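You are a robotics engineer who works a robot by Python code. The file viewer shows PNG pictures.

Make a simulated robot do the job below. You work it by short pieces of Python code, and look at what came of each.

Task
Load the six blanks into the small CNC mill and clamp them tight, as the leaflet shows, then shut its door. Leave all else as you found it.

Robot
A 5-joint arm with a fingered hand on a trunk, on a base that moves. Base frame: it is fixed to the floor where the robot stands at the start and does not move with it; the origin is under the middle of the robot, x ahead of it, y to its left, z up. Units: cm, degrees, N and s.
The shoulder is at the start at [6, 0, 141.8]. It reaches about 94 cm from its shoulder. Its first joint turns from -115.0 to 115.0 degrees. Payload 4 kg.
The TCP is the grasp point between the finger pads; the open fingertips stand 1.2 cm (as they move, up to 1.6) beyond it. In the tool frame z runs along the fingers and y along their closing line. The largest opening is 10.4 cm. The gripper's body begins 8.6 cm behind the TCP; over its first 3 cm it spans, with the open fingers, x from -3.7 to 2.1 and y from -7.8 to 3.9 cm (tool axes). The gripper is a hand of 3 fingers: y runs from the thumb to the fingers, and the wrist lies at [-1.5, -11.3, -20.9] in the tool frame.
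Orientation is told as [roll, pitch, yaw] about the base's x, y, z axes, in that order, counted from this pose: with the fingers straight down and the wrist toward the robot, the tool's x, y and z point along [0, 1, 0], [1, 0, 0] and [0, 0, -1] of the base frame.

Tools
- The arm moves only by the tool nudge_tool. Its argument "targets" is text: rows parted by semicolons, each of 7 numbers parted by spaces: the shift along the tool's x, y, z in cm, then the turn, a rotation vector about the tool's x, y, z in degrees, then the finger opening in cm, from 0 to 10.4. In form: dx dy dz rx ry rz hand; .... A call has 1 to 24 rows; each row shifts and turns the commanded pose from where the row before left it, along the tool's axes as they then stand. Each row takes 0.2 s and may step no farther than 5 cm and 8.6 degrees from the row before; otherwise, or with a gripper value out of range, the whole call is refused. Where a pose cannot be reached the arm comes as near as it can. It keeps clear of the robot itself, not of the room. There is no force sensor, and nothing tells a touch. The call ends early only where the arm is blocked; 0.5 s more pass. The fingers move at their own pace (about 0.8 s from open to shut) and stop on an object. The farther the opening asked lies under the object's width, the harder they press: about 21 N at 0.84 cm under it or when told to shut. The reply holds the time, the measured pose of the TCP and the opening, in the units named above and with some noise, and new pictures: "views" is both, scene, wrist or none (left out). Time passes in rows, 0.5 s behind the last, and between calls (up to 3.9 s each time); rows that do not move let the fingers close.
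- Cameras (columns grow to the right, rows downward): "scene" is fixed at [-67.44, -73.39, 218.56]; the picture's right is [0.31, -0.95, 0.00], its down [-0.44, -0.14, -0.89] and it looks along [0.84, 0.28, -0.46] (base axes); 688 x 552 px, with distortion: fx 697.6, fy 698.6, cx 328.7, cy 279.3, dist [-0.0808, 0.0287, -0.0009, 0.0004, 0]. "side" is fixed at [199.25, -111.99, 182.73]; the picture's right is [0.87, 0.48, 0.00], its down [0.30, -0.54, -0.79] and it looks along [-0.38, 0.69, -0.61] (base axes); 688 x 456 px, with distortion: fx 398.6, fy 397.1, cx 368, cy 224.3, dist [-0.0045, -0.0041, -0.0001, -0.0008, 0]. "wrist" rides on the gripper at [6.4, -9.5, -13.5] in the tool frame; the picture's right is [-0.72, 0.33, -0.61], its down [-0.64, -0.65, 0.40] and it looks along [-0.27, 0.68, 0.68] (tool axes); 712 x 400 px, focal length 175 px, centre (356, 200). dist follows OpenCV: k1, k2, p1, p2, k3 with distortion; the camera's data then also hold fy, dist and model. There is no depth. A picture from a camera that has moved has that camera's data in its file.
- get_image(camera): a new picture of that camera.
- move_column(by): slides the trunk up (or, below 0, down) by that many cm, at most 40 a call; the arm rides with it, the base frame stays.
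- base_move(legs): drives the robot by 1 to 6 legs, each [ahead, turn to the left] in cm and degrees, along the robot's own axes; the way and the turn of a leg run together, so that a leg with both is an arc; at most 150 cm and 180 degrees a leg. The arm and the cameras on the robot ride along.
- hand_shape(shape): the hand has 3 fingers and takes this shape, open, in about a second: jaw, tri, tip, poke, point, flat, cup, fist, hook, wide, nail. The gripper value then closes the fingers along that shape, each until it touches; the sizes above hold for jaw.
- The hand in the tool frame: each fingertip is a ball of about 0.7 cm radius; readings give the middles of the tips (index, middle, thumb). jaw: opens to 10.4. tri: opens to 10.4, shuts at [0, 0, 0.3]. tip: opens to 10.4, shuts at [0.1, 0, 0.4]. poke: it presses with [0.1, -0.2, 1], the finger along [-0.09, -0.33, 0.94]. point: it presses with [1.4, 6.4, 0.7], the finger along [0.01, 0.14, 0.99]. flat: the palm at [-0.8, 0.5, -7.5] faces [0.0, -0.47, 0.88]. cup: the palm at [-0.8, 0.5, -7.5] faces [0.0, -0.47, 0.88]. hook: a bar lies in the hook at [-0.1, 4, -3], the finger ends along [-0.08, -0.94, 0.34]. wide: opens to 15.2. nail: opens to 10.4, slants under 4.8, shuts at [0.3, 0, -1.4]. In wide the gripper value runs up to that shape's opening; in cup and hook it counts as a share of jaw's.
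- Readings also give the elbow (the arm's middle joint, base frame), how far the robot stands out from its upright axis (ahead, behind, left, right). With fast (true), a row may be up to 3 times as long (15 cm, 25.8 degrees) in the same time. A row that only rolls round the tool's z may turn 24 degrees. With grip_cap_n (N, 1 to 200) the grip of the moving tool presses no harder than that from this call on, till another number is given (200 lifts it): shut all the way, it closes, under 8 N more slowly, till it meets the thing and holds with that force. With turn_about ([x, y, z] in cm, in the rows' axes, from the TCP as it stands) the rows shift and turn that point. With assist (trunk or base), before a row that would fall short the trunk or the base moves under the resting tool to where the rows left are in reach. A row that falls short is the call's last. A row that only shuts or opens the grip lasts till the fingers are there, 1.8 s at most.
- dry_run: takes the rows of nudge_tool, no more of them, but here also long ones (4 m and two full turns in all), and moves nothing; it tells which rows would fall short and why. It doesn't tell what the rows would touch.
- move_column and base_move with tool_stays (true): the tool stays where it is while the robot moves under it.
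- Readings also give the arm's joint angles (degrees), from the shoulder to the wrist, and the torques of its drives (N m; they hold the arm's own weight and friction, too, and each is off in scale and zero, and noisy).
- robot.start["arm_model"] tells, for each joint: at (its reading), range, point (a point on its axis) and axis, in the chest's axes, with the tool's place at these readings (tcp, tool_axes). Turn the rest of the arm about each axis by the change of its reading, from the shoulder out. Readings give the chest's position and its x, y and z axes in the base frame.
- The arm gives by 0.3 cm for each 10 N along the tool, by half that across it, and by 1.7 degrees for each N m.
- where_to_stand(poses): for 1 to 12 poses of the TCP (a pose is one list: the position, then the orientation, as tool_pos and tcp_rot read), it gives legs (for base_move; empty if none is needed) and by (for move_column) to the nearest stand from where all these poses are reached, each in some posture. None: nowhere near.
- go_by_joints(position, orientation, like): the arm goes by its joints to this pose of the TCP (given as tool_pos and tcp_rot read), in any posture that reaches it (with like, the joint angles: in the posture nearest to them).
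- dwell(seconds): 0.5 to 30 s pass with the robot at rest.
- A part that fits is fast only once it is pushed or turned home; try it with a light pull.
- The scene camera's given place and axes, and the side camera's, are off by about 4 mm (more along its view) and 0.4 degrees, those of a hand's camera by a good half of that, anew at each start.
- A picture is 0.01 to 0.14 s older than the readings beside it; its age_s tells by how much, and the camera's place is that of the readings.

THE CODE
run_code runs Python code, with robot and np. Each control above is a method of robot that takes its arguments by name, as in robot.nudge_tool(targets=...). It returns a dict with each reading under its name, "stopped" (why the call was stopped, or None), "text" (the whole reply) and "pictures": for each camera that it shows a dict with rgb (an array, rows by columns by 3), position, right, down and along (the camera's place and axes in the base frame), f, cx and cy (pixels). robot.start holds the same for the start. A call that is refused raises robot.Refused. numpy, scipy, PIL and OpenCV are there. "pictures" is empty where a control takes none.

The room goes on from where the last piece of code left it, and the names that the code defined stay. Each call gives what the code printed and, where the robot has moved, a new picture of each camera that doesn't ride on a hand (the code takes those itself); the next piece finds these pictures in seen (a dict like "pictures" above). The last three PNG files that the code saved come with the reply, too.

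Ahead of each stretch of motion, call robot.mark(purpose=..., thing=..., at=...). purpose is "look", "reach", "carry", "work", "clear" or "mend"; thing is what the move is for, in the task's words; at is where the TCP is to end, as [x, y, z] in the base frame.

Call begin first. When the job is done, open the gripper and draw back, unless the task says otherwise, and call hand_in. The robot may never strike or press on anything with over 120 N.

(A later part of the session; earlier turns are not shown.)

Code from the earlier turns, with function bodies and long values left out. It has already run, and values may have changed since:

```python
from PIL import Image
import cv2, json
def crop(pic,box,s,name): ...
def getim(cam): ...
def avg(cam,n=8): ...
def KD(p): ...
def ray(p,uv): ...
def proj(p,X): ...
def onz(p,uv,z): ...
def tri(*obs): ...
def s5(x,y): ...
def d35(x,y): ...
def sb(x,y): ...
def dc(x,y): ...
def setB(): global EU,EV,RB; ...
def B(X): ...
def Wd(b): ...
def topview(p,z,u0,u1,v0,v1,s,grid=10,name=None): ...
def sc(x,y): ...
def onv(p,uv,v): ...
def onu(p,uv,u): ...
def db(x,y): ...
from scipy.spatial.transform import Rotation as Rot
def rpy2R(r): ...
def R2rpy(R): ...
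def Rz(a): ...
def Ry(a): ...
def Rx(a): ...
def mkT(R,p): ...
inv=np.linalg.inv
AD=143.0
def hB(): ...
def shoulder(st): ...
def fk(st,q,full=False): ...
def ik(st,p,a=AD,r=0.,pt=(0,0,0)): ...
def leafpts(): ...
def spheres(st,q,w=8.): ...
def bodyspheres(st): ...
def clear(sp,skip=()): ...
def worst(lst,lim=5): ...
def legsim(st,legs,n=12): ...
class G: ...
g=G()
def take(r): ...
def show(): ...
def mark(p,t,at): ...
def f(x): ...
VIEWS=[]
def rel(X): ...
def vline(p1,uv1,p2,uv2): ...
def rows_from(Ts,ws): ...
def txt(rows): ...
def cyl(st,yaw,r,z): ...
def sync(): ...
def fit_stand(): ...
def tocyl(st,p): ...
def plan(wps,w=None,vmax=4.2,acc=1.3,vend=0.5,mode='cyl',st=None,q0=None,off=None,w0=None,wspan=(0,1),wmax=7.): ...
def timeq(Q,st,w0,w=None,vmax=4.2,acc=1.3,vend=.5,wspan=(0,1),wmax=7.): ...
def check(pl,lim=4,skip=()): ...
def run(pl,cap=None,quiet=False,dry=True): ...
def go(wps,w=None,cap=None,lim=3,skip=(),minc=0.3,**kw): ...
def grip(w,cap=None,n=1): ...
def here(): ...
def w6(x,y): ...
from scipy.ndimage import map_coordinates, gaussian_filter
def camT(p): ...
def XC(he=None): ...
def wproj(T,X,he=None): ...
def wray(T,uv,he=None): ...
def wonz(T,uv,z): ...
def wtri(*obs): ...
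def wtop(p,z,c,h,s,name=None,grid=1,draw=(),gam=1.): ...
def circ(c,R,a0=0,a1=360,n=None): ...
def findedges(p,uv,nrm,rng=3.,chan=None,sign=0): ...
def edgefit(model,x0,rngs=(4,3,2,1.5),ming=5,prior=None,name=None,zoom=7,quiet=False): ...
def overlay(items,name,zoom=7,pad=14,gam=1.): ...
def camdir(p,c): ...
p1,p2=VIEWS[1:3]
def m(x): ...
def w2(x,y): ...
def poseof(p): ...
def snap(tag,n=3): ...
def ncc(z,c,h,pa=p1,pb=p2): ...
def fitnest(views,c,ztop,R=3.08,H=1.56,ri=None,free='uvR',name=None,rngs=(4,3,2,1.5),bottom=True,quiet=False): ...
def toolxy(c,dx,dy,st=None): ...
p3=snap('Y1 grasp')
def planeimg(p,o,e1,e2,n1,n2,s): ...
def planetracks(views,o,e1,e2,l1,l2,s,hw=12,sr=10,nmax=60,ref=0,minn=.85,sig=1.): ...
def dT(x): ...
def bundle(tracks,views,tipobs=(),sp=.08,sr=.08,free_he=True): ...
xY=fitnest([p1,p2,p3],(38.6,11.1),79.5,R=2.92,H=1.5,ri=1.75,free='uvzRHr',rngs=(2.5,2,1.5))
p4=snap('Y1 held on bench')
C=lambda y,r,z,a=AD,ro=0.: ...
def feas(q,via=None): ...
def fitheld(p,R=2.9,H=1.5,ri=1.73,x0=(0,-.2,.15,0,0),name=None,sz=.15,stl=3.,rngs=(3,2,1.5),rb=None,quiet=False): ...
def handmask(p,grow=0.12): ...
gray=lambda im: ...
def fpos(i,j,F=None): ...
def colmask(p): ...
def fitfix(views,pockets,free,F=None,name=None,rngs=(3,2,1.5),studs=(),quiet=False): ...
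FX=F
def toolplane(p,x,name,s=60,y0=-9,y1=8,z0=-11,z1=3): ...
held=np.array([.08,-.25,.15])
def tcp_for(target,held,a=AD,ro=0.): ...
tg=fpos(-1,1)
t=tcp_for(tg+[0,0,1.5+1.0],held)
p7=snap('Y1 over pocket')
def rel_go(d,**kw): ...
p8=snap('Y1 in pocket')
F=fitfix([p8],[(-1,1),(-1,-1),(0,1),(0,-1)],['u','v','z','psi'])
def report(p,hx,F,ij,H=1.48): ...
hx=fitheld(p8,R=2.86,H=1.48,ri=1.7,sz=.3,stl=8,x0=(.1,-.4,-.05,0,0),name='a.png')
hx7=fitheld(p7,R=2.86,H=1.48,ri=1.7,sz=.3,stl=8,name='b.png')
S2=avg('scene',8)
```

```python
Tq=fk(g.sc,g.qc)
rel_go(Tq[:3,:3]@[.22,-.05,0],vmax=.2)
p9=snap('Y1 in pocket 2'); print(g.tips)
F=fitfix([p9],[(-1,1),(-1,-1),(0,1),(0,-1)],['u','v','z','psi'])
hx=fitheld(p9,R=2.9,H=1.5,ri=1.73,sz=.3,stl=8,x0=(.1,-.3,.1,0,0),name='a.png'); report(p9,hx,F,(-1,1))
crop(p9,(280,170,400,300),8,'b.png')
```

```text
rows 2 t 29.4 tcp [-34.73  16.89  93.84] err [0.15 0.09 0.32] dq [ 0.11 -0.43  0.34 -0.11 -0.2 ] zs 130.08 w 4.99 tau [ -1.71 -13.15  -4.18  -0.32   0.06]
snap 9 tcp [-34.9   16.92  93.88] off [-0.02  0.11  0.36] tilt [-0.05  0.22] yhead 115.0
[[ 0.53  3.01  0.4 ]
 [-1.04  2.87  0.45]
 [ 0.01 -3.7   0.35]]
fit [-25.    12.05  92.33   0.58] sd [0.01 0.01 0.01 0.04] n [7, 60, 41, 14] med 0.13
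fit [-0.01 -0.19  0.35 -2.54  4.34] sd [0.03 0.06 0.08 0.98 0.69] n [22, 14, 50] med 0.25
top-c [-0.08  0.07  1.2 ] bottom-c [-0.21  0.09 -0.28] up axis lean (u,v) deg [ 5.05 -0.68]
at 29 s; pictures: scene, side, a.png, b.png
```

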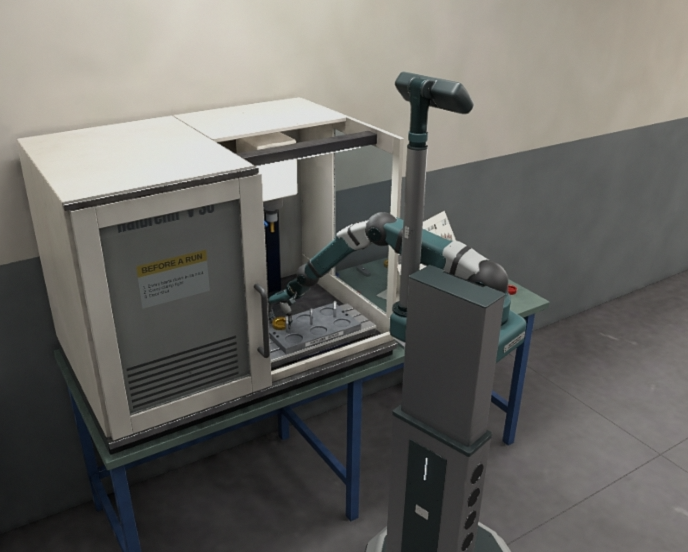

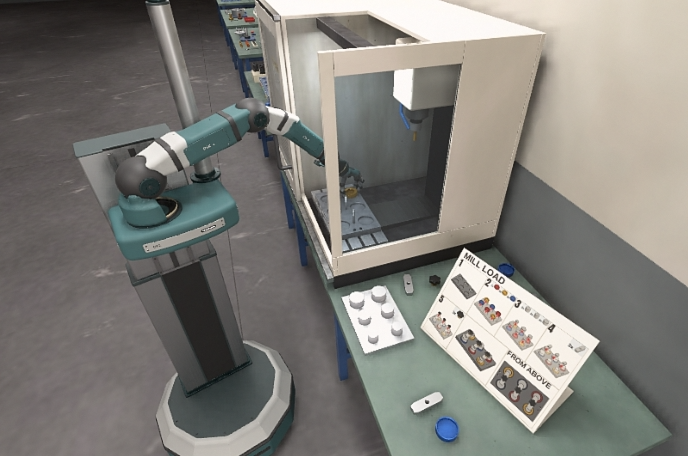

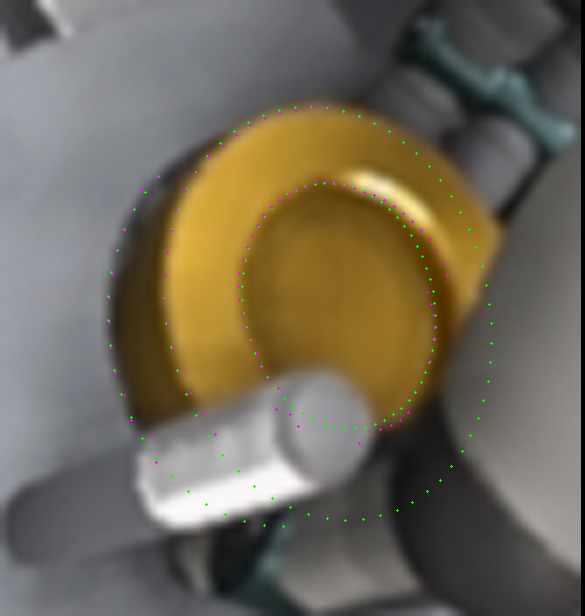

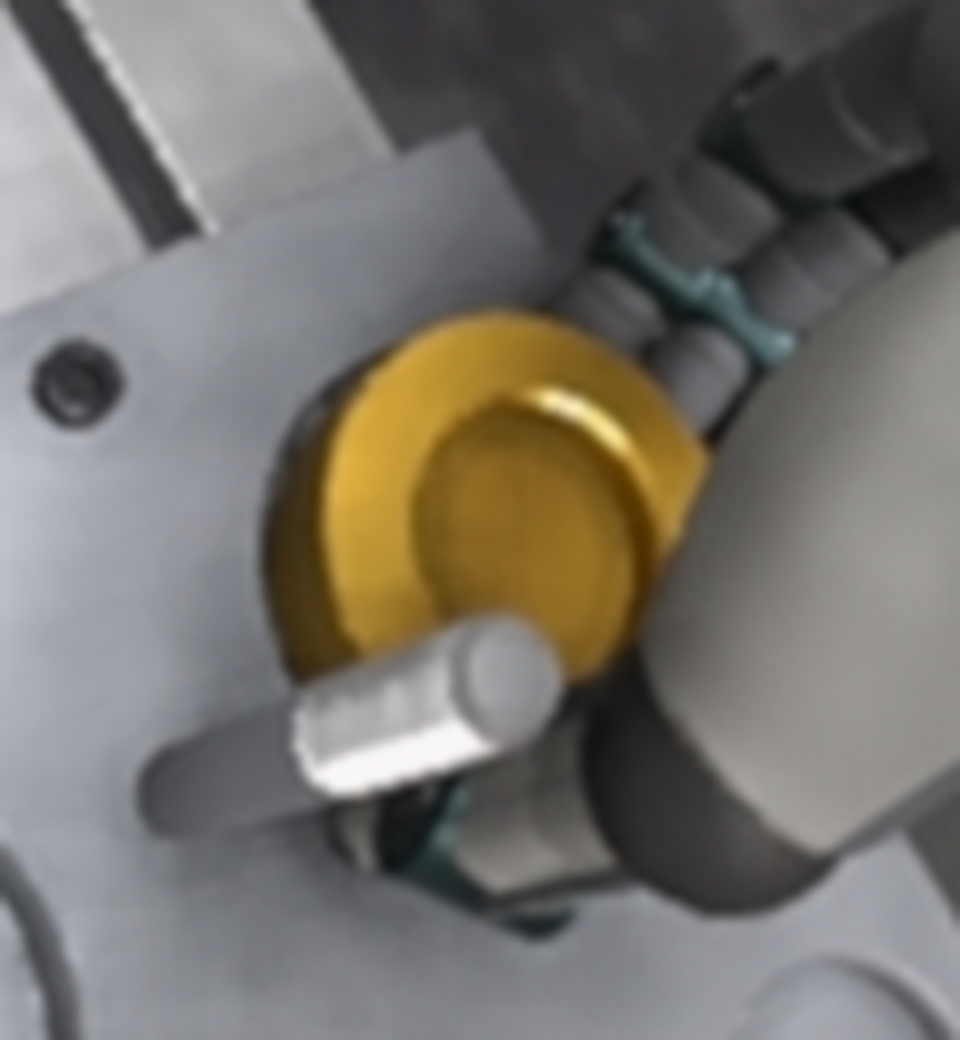

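```python
def outline_cmp(ps,name,box=(300,195,380,275),z=12,ch=lambda im:(im[...,0]-im[...,2])/(im.sum(2)+20),th=.16):
    base=cv2.resize(ps[-1]['rgb'][box[1]:box[3],box[0]:box[2]],None,fx=z,fy=z,interpolation=cv2.INTER_CUBIC)
    for p,c in zip(ps,[(255,0,255),(0,255,255),(0,255,0),(255,255,255)]):
        a=cv2.resize(ch(p['rgb'].astype(float))[box[1]:box[3],box[0]:box[2]],None,fx=z,fy=z,interpolation=cv2.INTER_CUBIC)
        cs,_=cv2.findContours((a>th).astype(np.uint8),cv2.RETR_LIST,cv2.CHAIN_APPROX_NONE); cv2.drawContours(base,cs,-1,c,1)
    Image.fromarray(base).save(name)
outline_cmp([p4,p7,p9],'a.png')
ims=[cv2.resize(p['rgb'][195:275,300:380],None,fx=7,fy=7,interpolation=cv2.INTER_CUBIC) for p in (p4,p7,p8,p9)]
for im in ims:
    for k in range(0,560,70): im[k,:]=im[k,:]//2+100; im[:,k]=im[:,k]//2+100
Image.fromarray(np.vstack([np.hstack(ims[:2]),np.hstack(ims[2:])])).save('b.png')
D2=avg('side',10); crop(D2,(335,175,375,215),22,'c.png')
```

```text
at 29 s; pictures: a.png, b.png, c.png
```

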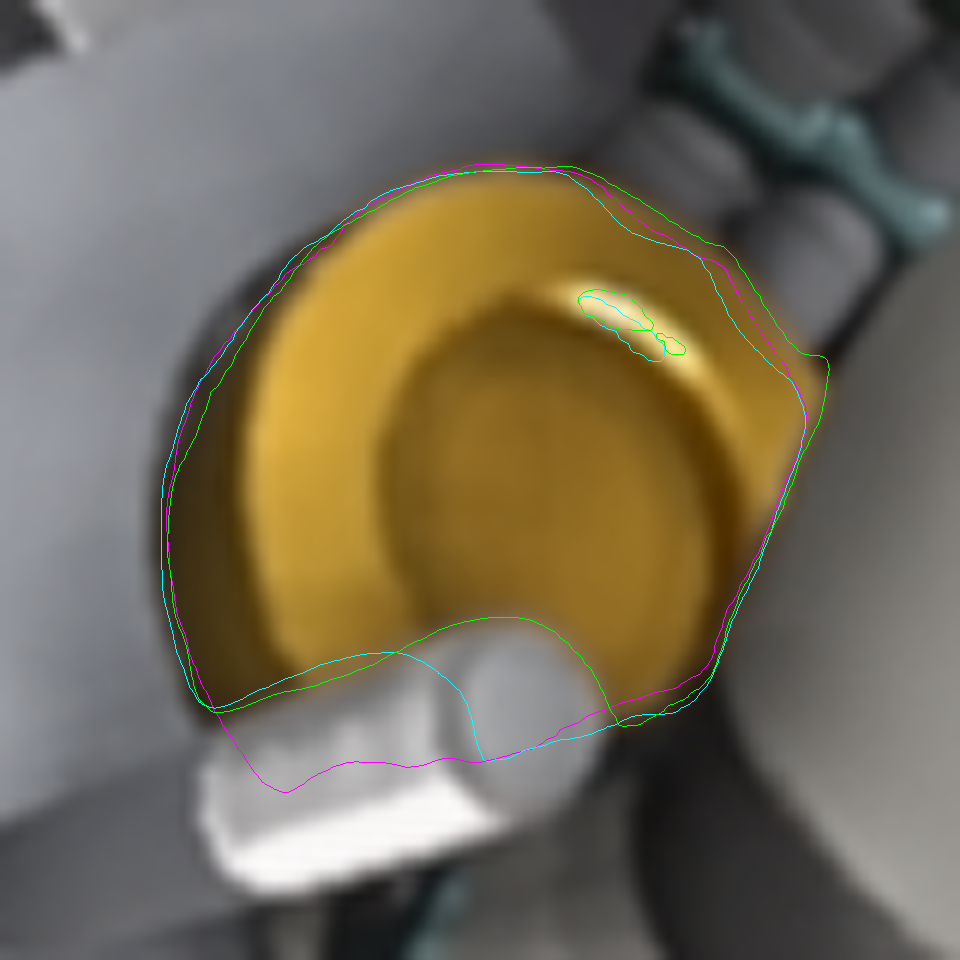

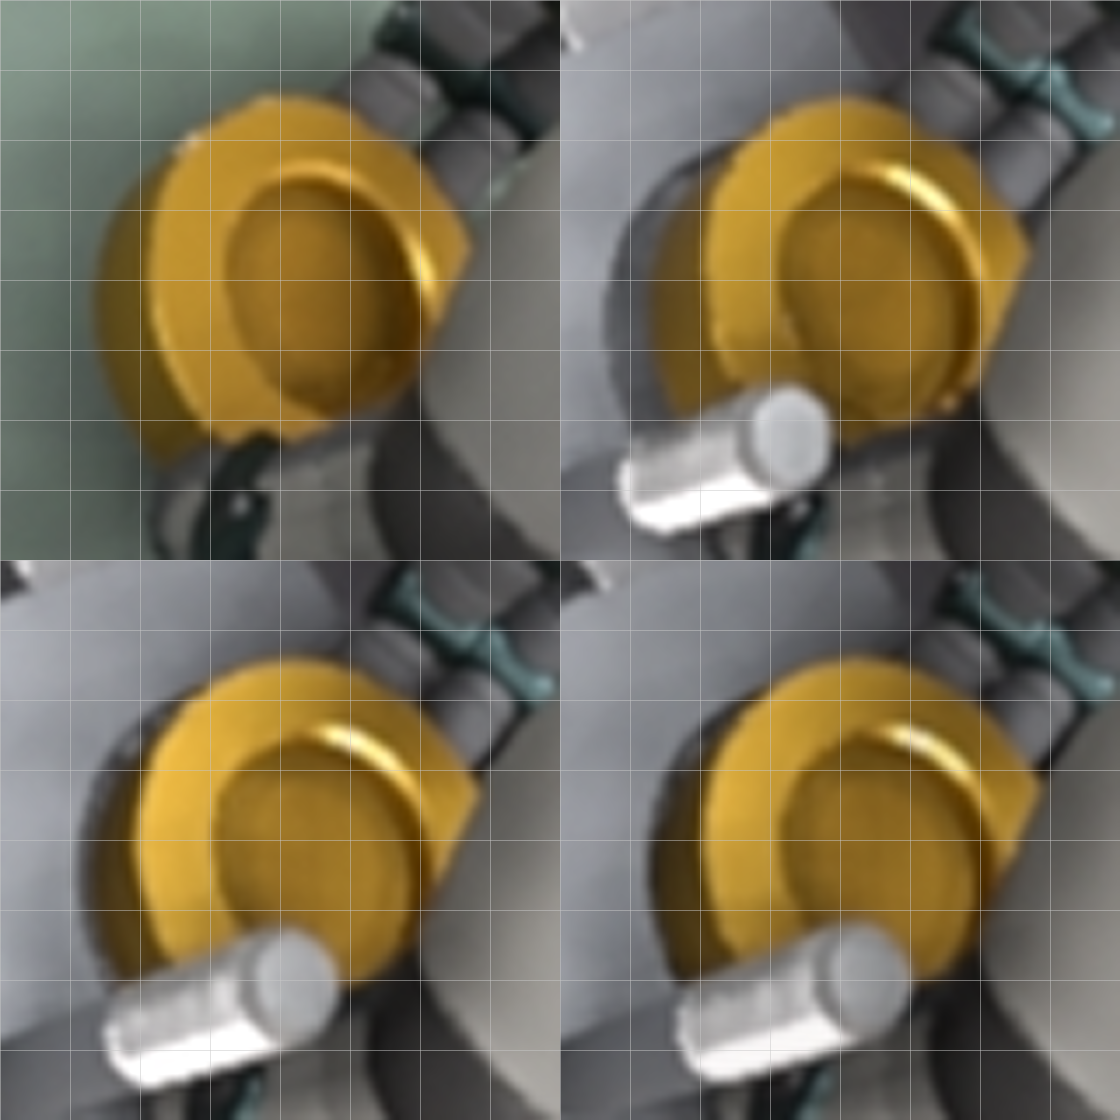

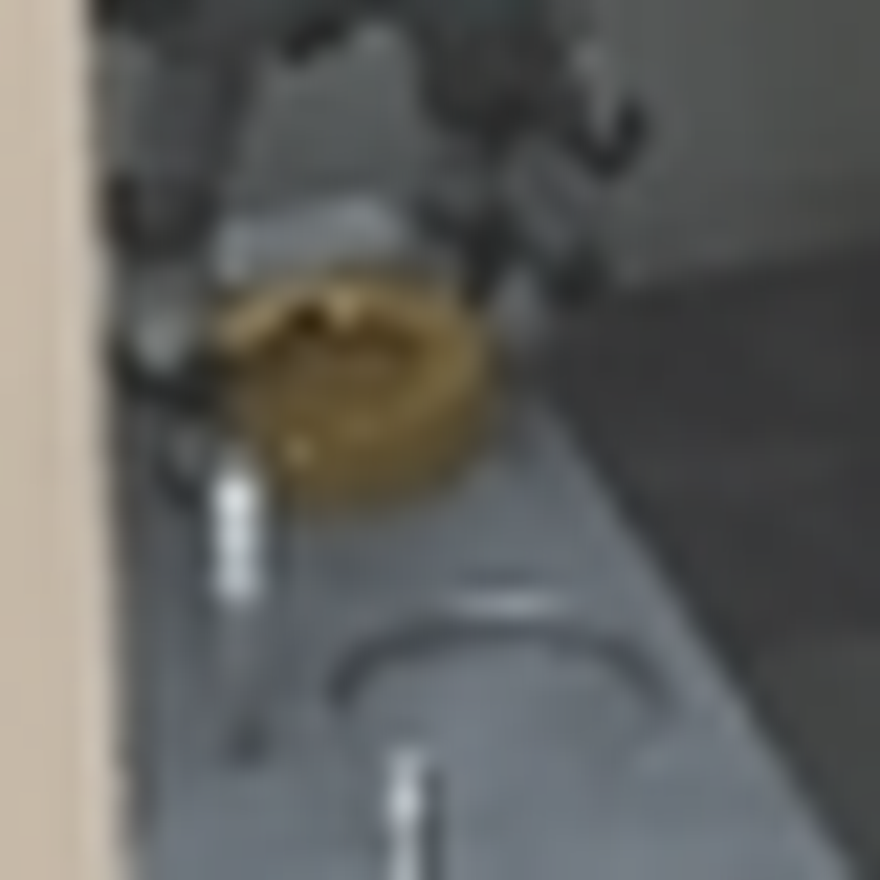

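```python
rel_go(Tq[:3,:3]@[-.06,0,.45],vmax=.25)
p10=snap('Y1 pressed'); print(g.tips)
F=fitfix([p10],[(-1,1),(-1,-1),(0,1),(0,-1)],['u','v','z','psi']); print('tcp over plate',p10['T'][:3,3]-fpos(-1,1,F))
def fixview(p,F,c,z,name=None,h=5,s=55):
    return wtop(p,F['z']+z,c,h,s,name,grid=0,draw=[(c[0],c[1],2.9),(c[0],c[1],1.73)])
F9=fitfix([p9],[(-1,1),(-1,-1),(0,1),(0,-1)],['u','v','z','psi']); F8=fitfix([p8],[(-1,1),(-1,-1),(0,1),(0,-1)],['u','v','z','psi'])
Image.fromarray(np.hstack([fixview(p,f_,fpos(-1,1,f_),1.1) for p,f_ in ((p8,F8),(p9,F9),(p10,F))])).save('a.png')
```

```text
rows 2 t 30.1 tcp [-34.74  16.9   93.83] err [0.08 0.07 0.76] dq [ 0.07 -0.84  0.46  0.08 -0.1 ] zs 130.08 w 5.0 tau [-1.66 -9.9  -2.18  0.55 -0.03]
snap 10 tcp [-34.91  16.92  93.87] off [-0.09  0.09  0.8 ] tilt [-0.1   0.25] yhead 115.0
[[ 0.53  3.01  0.4 ]
 [-1.04  2.87  0.45]
 [-0.02 -3.87  0.3 ]]
fit [-25.    12.05  92.32   0.59] sd [0.01 0.01 0.01 0.04] n [8, 60, 42, 14] med 0.17
tcp over plate [-0.18  0.24  1.54]
fit [-25.    12.05  92.33   0.58] sd [0.01 0.01 0.01 0.04] n [7, 60, 41, 14] med 0.13
fit [-25.03  12.    92.17   0.65] sd [0.01 0.01 0.01 0.04] n [14, 60, 42, 13] med 0.12
at 30 s; pictures: scene, side, a.png
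```

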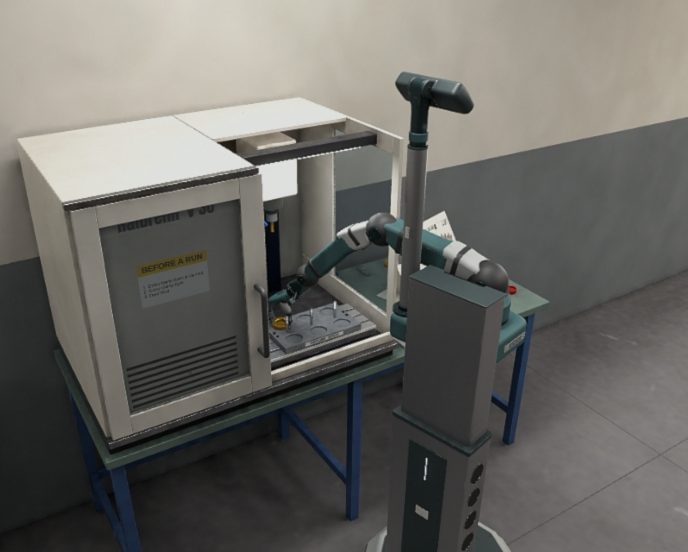

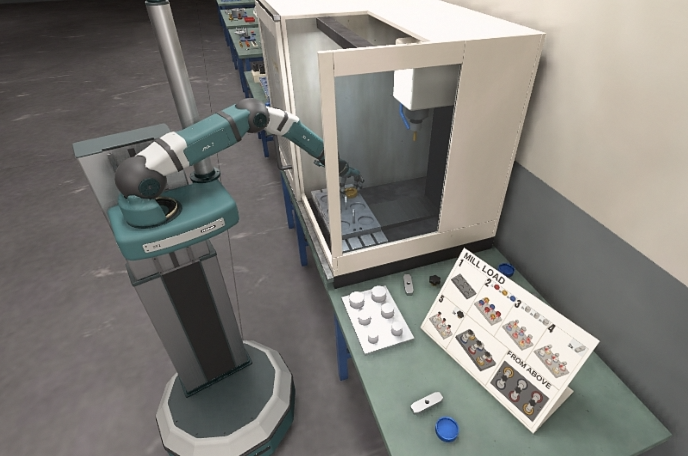

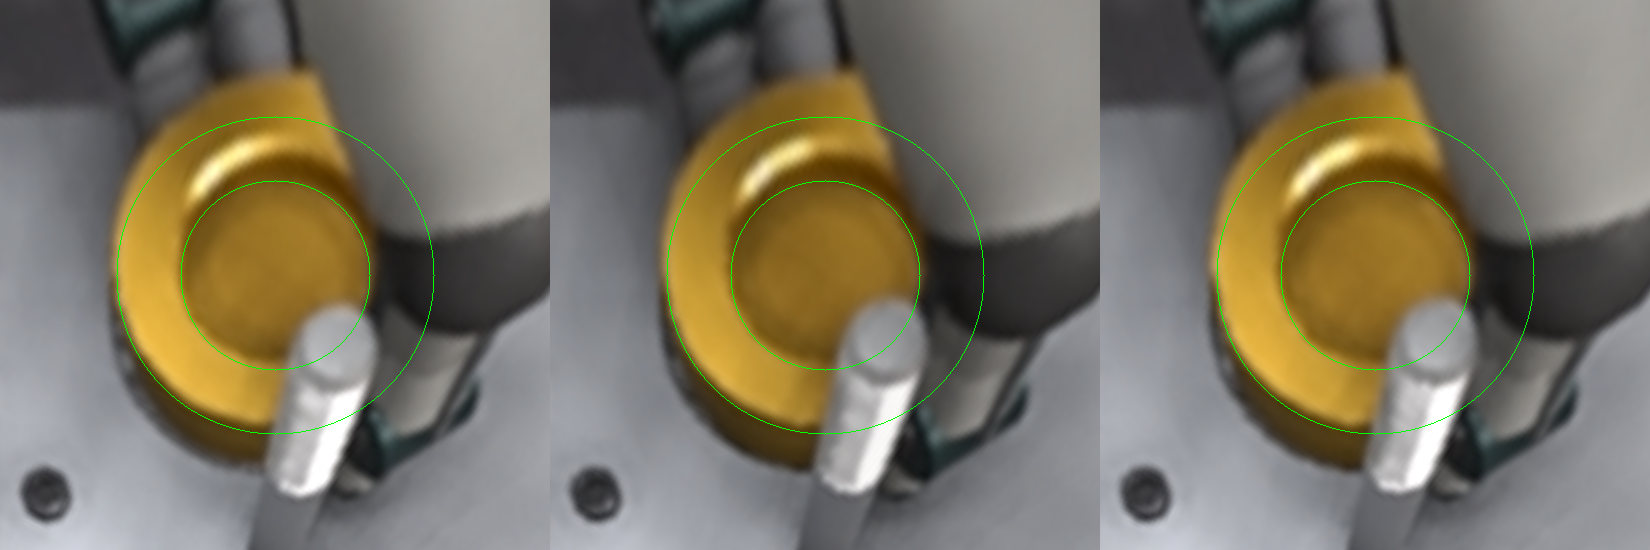

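```python
def toolview(p,z,c=(0,0),h=4.5,s=60,circles=()):
    xs=np.arange(c[0]+h,c[0]-h,-1/s); ys=np.arange(c[1]+h,c[1]-h,-1/s); X,Y=np.meshgrid(xs,ys)
    uv=wproj(np.eye(4),np.c_[X.ravel(),Y.ravel(),np.full(X.size,z)]).astype(np.float32)
    im=cv2.remap(p['rgb'],uv[:,0].reshape(X.shape),uv[:,1].reshape(X.shape),cv2.INTER_CUBIC); ov=im.copy()
    for k in np.arange(-4,4.1,1): 
        a=int(round((h-k)*s)); ov[a,:]=(255,0,255); ov[:,a]=(255,0,255)
    im=cv2.addWeighted(ov,.25,im,.75,0)
    for (x,y,r) in circles: cv2.circle(im,(int(round((xs[0]-x)*s)),int(round((ys[0]-y)*s))),int(r*s),(0,255,0),1)
    return im
L=[]
for p in (p2,p3):
    c=(inv(p['T'])@[*xY[:3],1]); L.append(toolview(p,c[2],c[:2],circles=[(c[0],c[1],2.9),(c[0],c[1],1.73)]))
for p in (p4,p7,p9,p10): L.append(toolview(p,.15,(.08,-.25),circles=[(.08,-.25,2.9),(.08,-.25,1.73)]))
Image.fromarray(np.vstack([np.hstack(L[:3]),np.hstack(L[3:])])).save('a.png')
crop(VIEWS[0],(322,150,356,182),25,'b.png')
crop(p1,(120,15,190,70),14,'c.png')
```

```text
at 30 s; pictures: a.png, b.png, c.png
```

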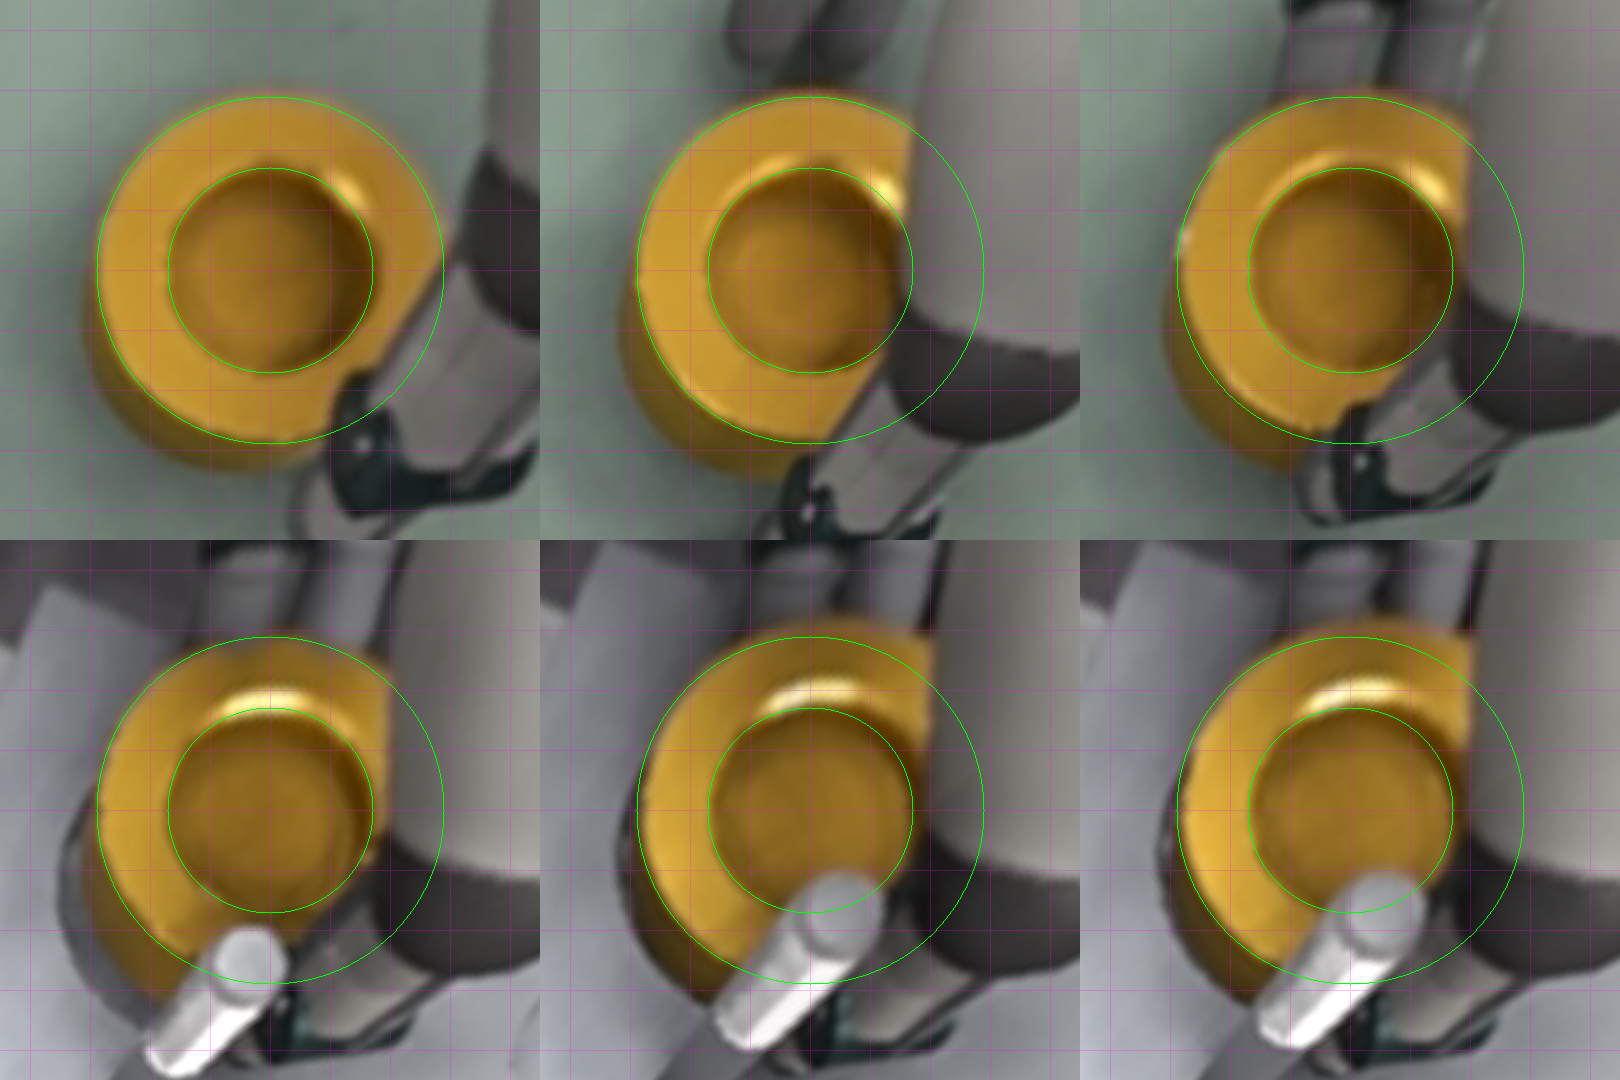

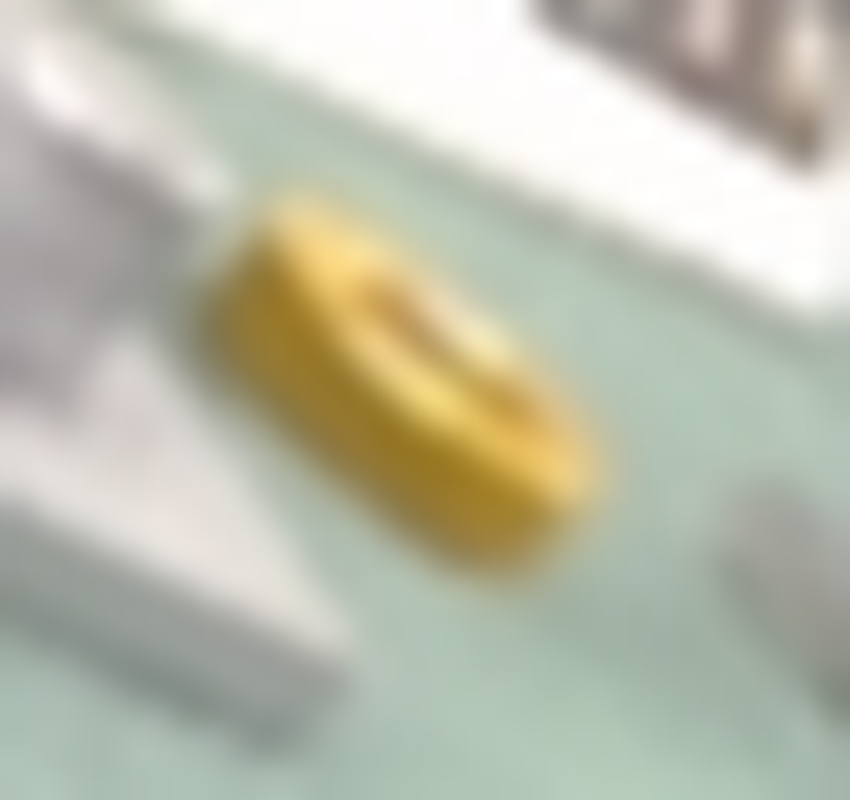

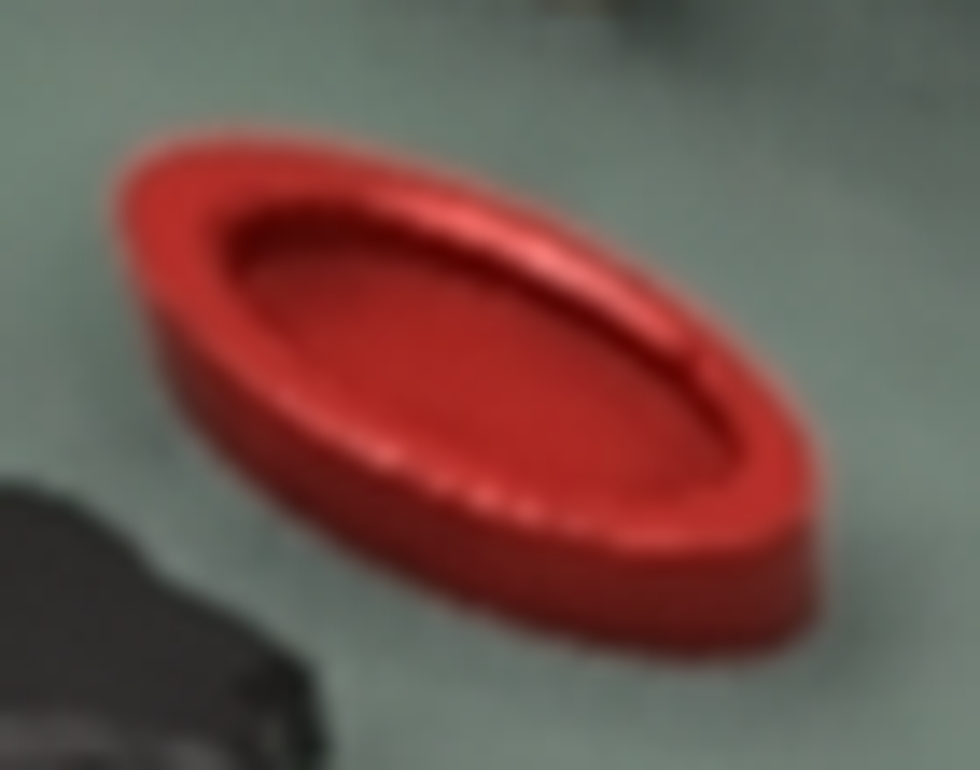

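```python
xr=fitnest([p1],(12.3,43.2),79.75,R=2.95,H=1.6,free='uvRH',rngs=(4,3,2,1.5),name='c.png')
h0=here()
go([h0+[0,-.05,.55],h0+[0.03,-.35,.55],h0+[0.03,-.35,.05]],mode='lin',skip=('plate',),vmax=.3)
p11=snap('Y1 retry'); print(g.tips)
F11=fitfix([p11],[(-1,1),(-1,-1),(0,1),(0,-1)],['u','v','z','psi']); print('tcp over plate',p11['T'][:3,3]-fpos(-1,1,F11))
Image.fromarray(np.hstack([fixview(p,f_,fpos(-1,1,f_),1.2) for p,f_ in ((p10,F),(p11,F11))])).save('a.png')
```

```text
fit [12.61 42.22  2.84  1.48] sd [0.01 0.02 0.01 0.03] n [60, 21] med 0.15
rows 5 t 31.4 tcp [-34.9   16.42  93.81] err [-0.11 -0.06  0.69] dq [ 0.06 -0.75  0.35  0.2  -0.1 ] zs 130.08 w 4.99 tau [-1.95 -9.45 -1.38  1.03  0.  ]
snap 11 tcp [-35.07  16.58  93.84] off [-0.27  0.1   0.72] tilt [-0.06  0.25] yhead 115.2
[[ 0.48  2.99  0.34]
 [-1.09  3.03  0.44]
 [-0.01 -3.54  0.28]]
fit [-25.13  12.01  92.29   0.72] sd [0.01 0.01 0.01 0.05] n [1, 60, 43, 16] med 0.14
tcp over plate [-0.2  -0.04  1.55]
at 31 s; pictures: scene, side, c.png, a.png
```

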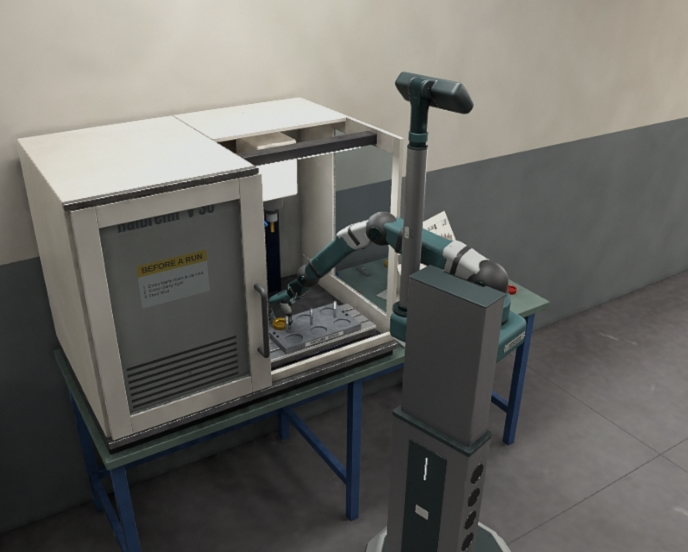

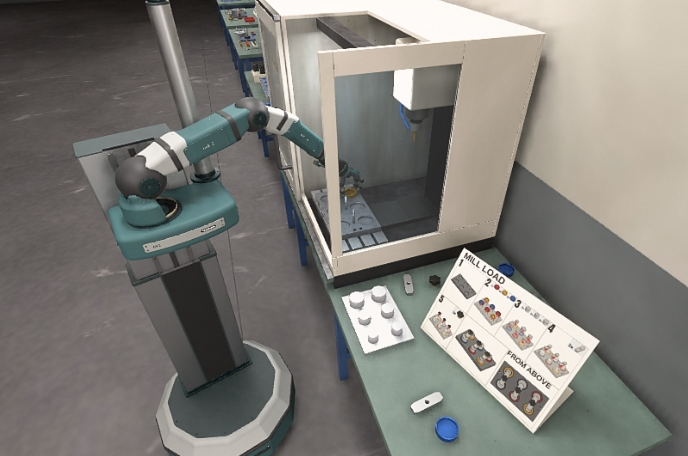

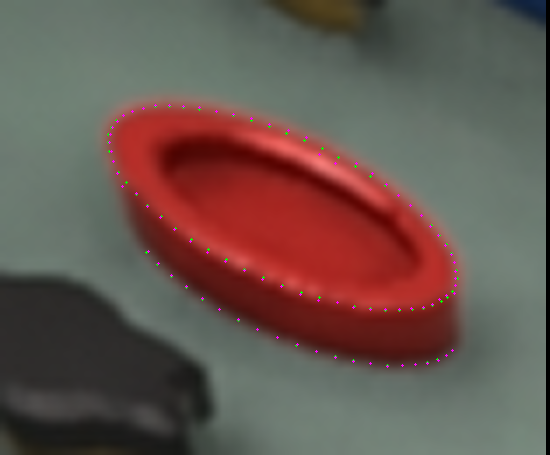

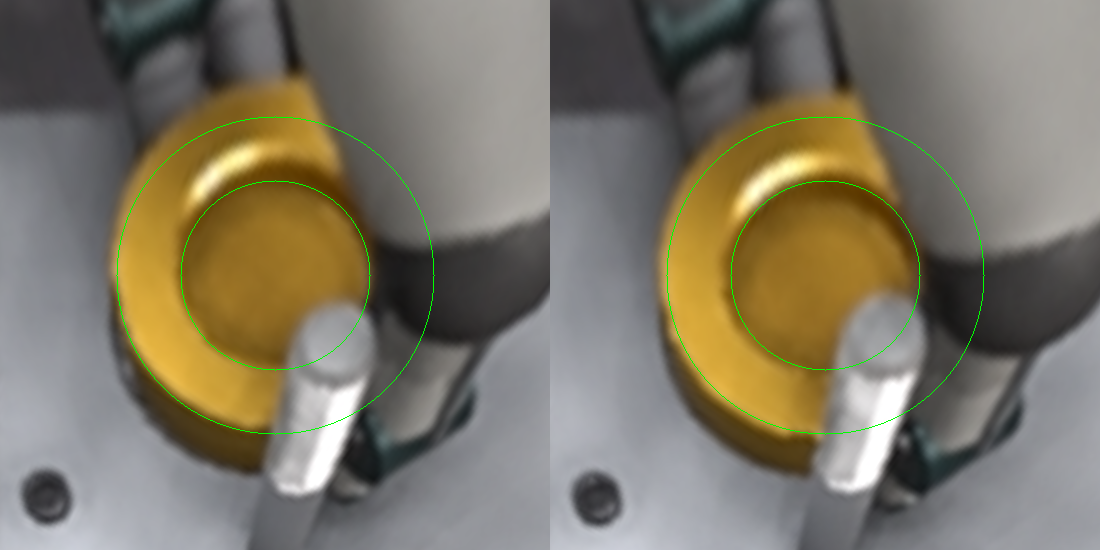

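```python
for pp,ff in ((p11,F11),(p7,fitfix([p7],[(-1,1),(-1,-1),(0,1),(0,-1)],['u','v','z','psi'],quiet=True))):
    cam=(pp['T']@XC())[:3,3]
    for ij in [(-1,-1),(0,1),(0,-1)]:
        c=fpos(*ij,ff)
        for a in range(0,360,45):
            e=Rz(a)@[1.,0,0]; rs=np.arange(2.2,3.5,.02); uv=wproj(pp['T'],c+rs[:,None]*e)
            if not((uv>2).all() and (uv<[709,397]).all()): continue
            I=map_coordinates(gray(pp['rgb'].astype(float)),[uv[:,1],uv[:,0]],order=3); i=I.argmin(); hi=min(I[:i+1].max(),I[i:].max())
            if hi-I[i]<25: continue
            th=(hi+I[i])/2; lo=i; 
            while lo>0 and I[lo]<th: lo-=1
            up=i
            while up<len(I)-1 and I[up]<th: up+=1
            tan=((c+3*e-cam)@e)/(cam[2]-c[2]); print(ij,a,'tan %.2f in %.2f out %.2f min %d'%(tan,rs[lo],rs[up],I[i]),'px/cm %.1f'%(np.linalg.norm(uv[-1]-uv[0])/1.28))
    break
wtop(p11,F11['z'],fpos(-1,-1,F11),4,110,'a.png',grid=1); wtop(p11,F11['z'],fpos(0,1,F11),4,110,'b.png',grid=1);
S2=avg('scene',10); crop((255*(S2['rgb']/255.)**.7).astype(np.uint8),(262,295,312,340),20,'c.png')
```

```text
(-1, -1) 0 tan 0.33 in 2.78 out 3.10 min 55 px/cm 15.9
(-1, -1) 45 tan 0.38 in 2.76 out 3.10 min 68 px/cm 13.3
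(-1, -1) 90 tan 0.32 in 2.78 out 3.12 min 81 px/cm 14.5
(-1, -1) 135 tan 0.19 in 2.88 out 3.10 min 109 px/cm 14.8
(-1, -1) 180 tan 0.07 in 2.96 out 3.12 min 133 px/cm 15.1
(-1, -1) 225 tan 0.02 in 2.98 out 3.10 min 119 px/cm 21.7
(-1, -1) 270 tan 0.08 in 2.92 out 3.10 min 75 px/cm 30.4
(-1, -1) 315 tan 0.21 in 2.84 out 3.12 min 61 px/cm 25.9
(0, 1) 0 tan 0.97 in 2.48 out 3.06 min 72 px/cm 10.2
(0, 1) 45 tan 1.28 in 2.34 out 2.88 min 81 px/cm 5.8
(0, 1) 90 tan 0.96 in 2.44 out 2.92 min 97 px/cm 7.4
(0, 1) 135 tan 0.19 in 2.74 out 3.06 min 131 px/cm 10.0
(0, 1) 315 tan 0.21 in 2.76 out 3.08 min 83 px/cm 14.2
(0, -1) 135 tan -0.26 in 2.92 out 3.10 min 148 px/cm 19.8
at 31 s; pictures: a.png, b.png, c.png
```

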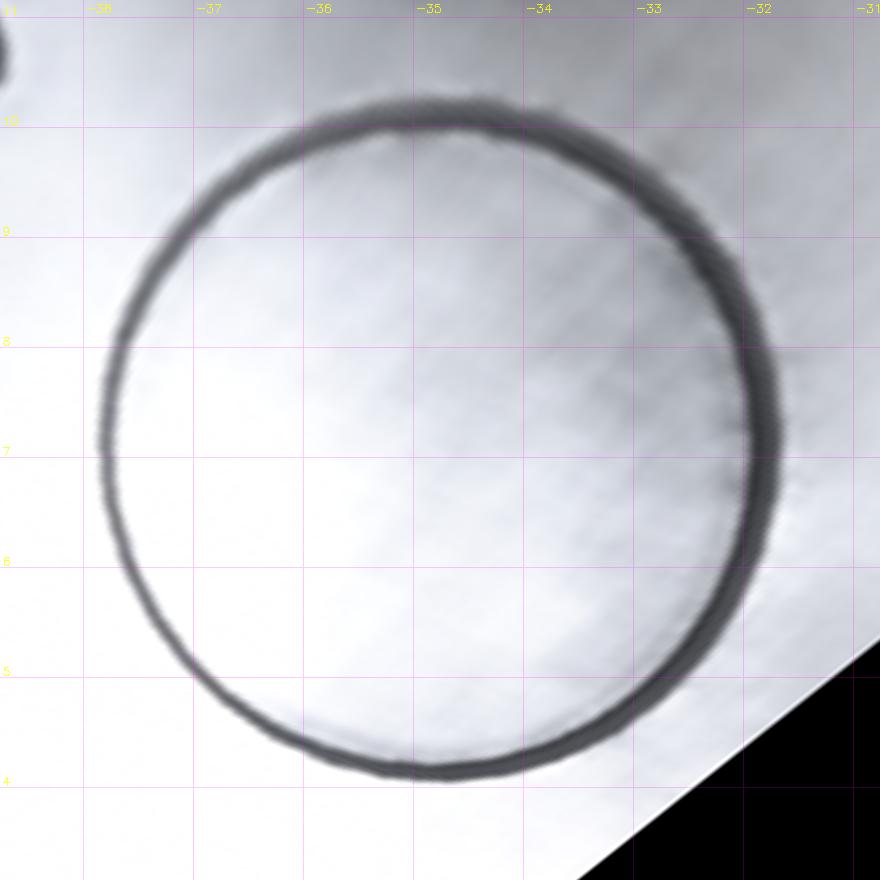

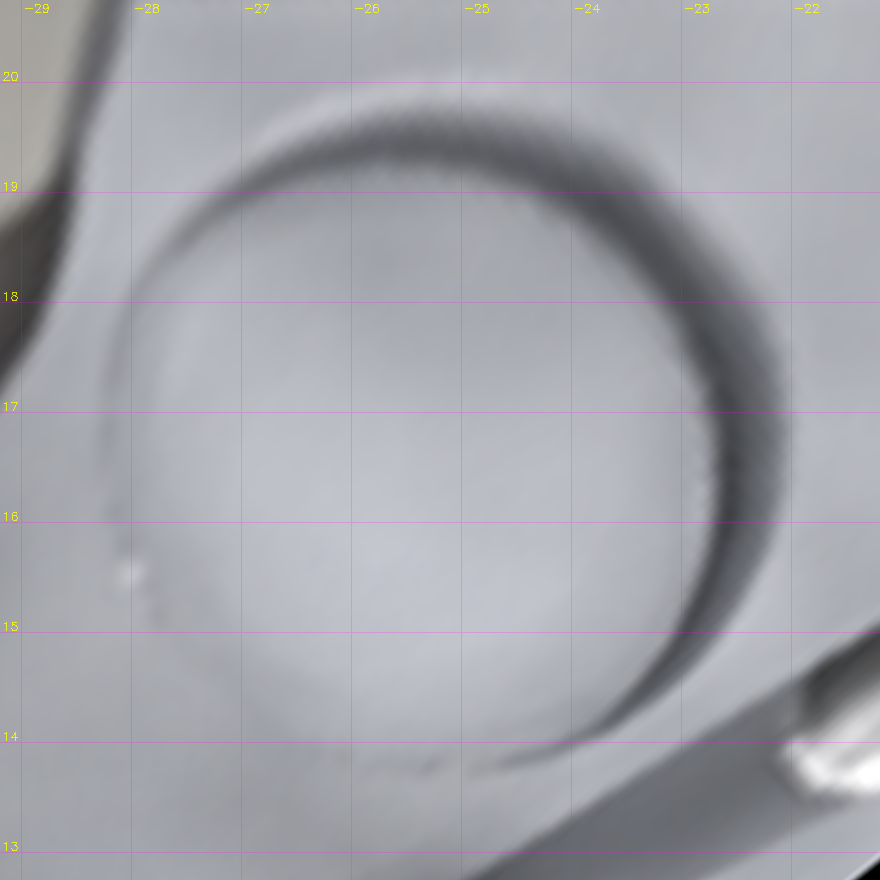

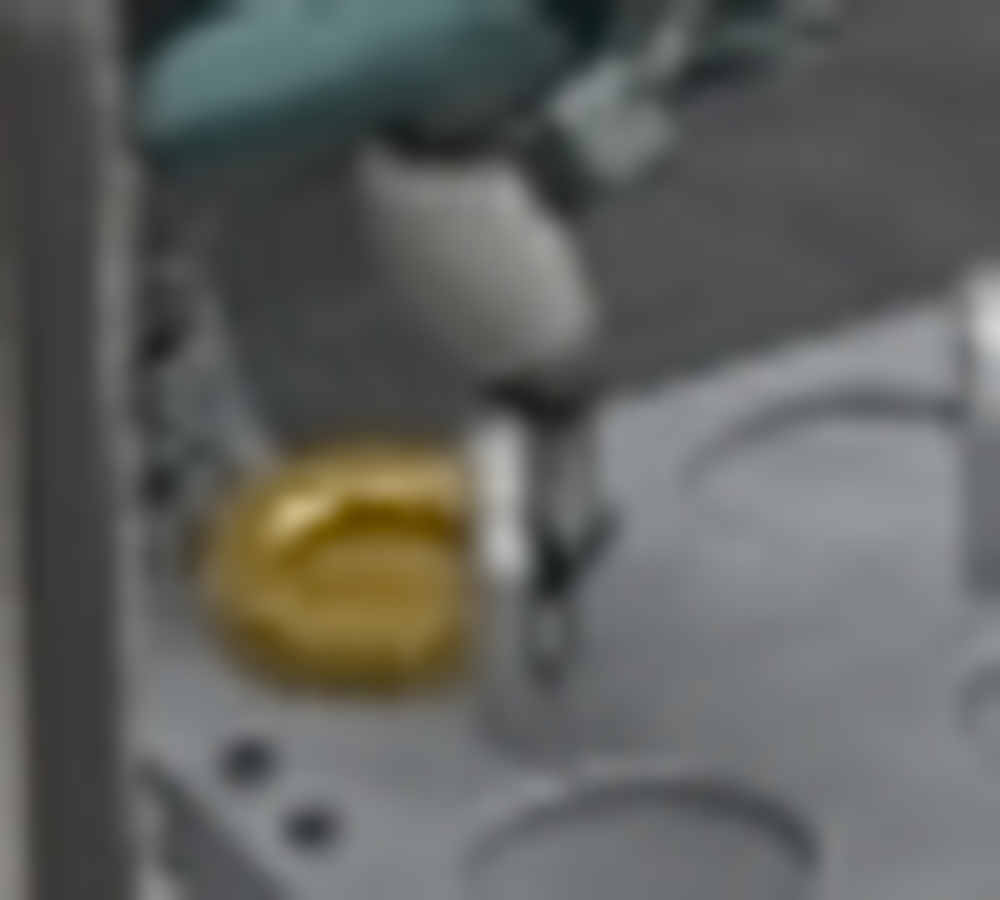

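```python
h0=here()
go([h0+[0.12,.12,.7]],mode='lin',skip=('plate',),vmax=.5)
p12=snap('Y1 unloaded'); print(g.tips)
grip(6.6)
p13=snap('Y1 released'); 
pk=[(-1,1),(-1,-1),(0,1),(0,-1)]
L=[]
for p in (p12,p13):
    f_=fitfix([p],pk,['u','v','z','psi'],quiet=True); print('tcp over plate',p['T'][:3,3]-fpos(-1,1,f_)); L.append(fixview(p,f_,fpos(-1,1,f_),1.1))
Image.fromarray(np.hstack(L)).save('a.png')
```

```text
rows 2 t 32.3 tcp [-34.71  16.55  93.85] err [-0.04 -0.05  0.03] dq [ 0.13 -0.28  0.39 -0.31 -0.2 ] zs 130.05 w 4.99 tau [  1.1  -15.05  -5.8   -0.24  -0.09]
snap 12 tcp [-34.79  16.61  93.73] off [-0.12  0.   -0.09] tilt [0.1  0.08] yhead 115.0
[[ 0.42  3.05  0.44]
 [-1.09  3.03  0.44]
 [-0.01 -3.54  0.28]]
grip w 6.74 tips [[0.65, 4.13, 0.4], [-1.09, 4.25, 0.48], [-0.01, -4.12, 0.35]] tcp [-34.7   16.51  93.81] err [-0.03 -0.09 -0.01] tau [ -0.03 -15.4   -5.95  -0.45  -0.05] None
snap 13 tcp [-34.77  16.56  93.69] off [-0.1  -0.04 -0.13] tilt [0.07 0.04] yhead 115.0
tcp over plate [-0.08 -0.06  1.56]
tcp over plate [-0.06 -0.09  1.52]
at 34 s; pictures: scene, side, a.png
```

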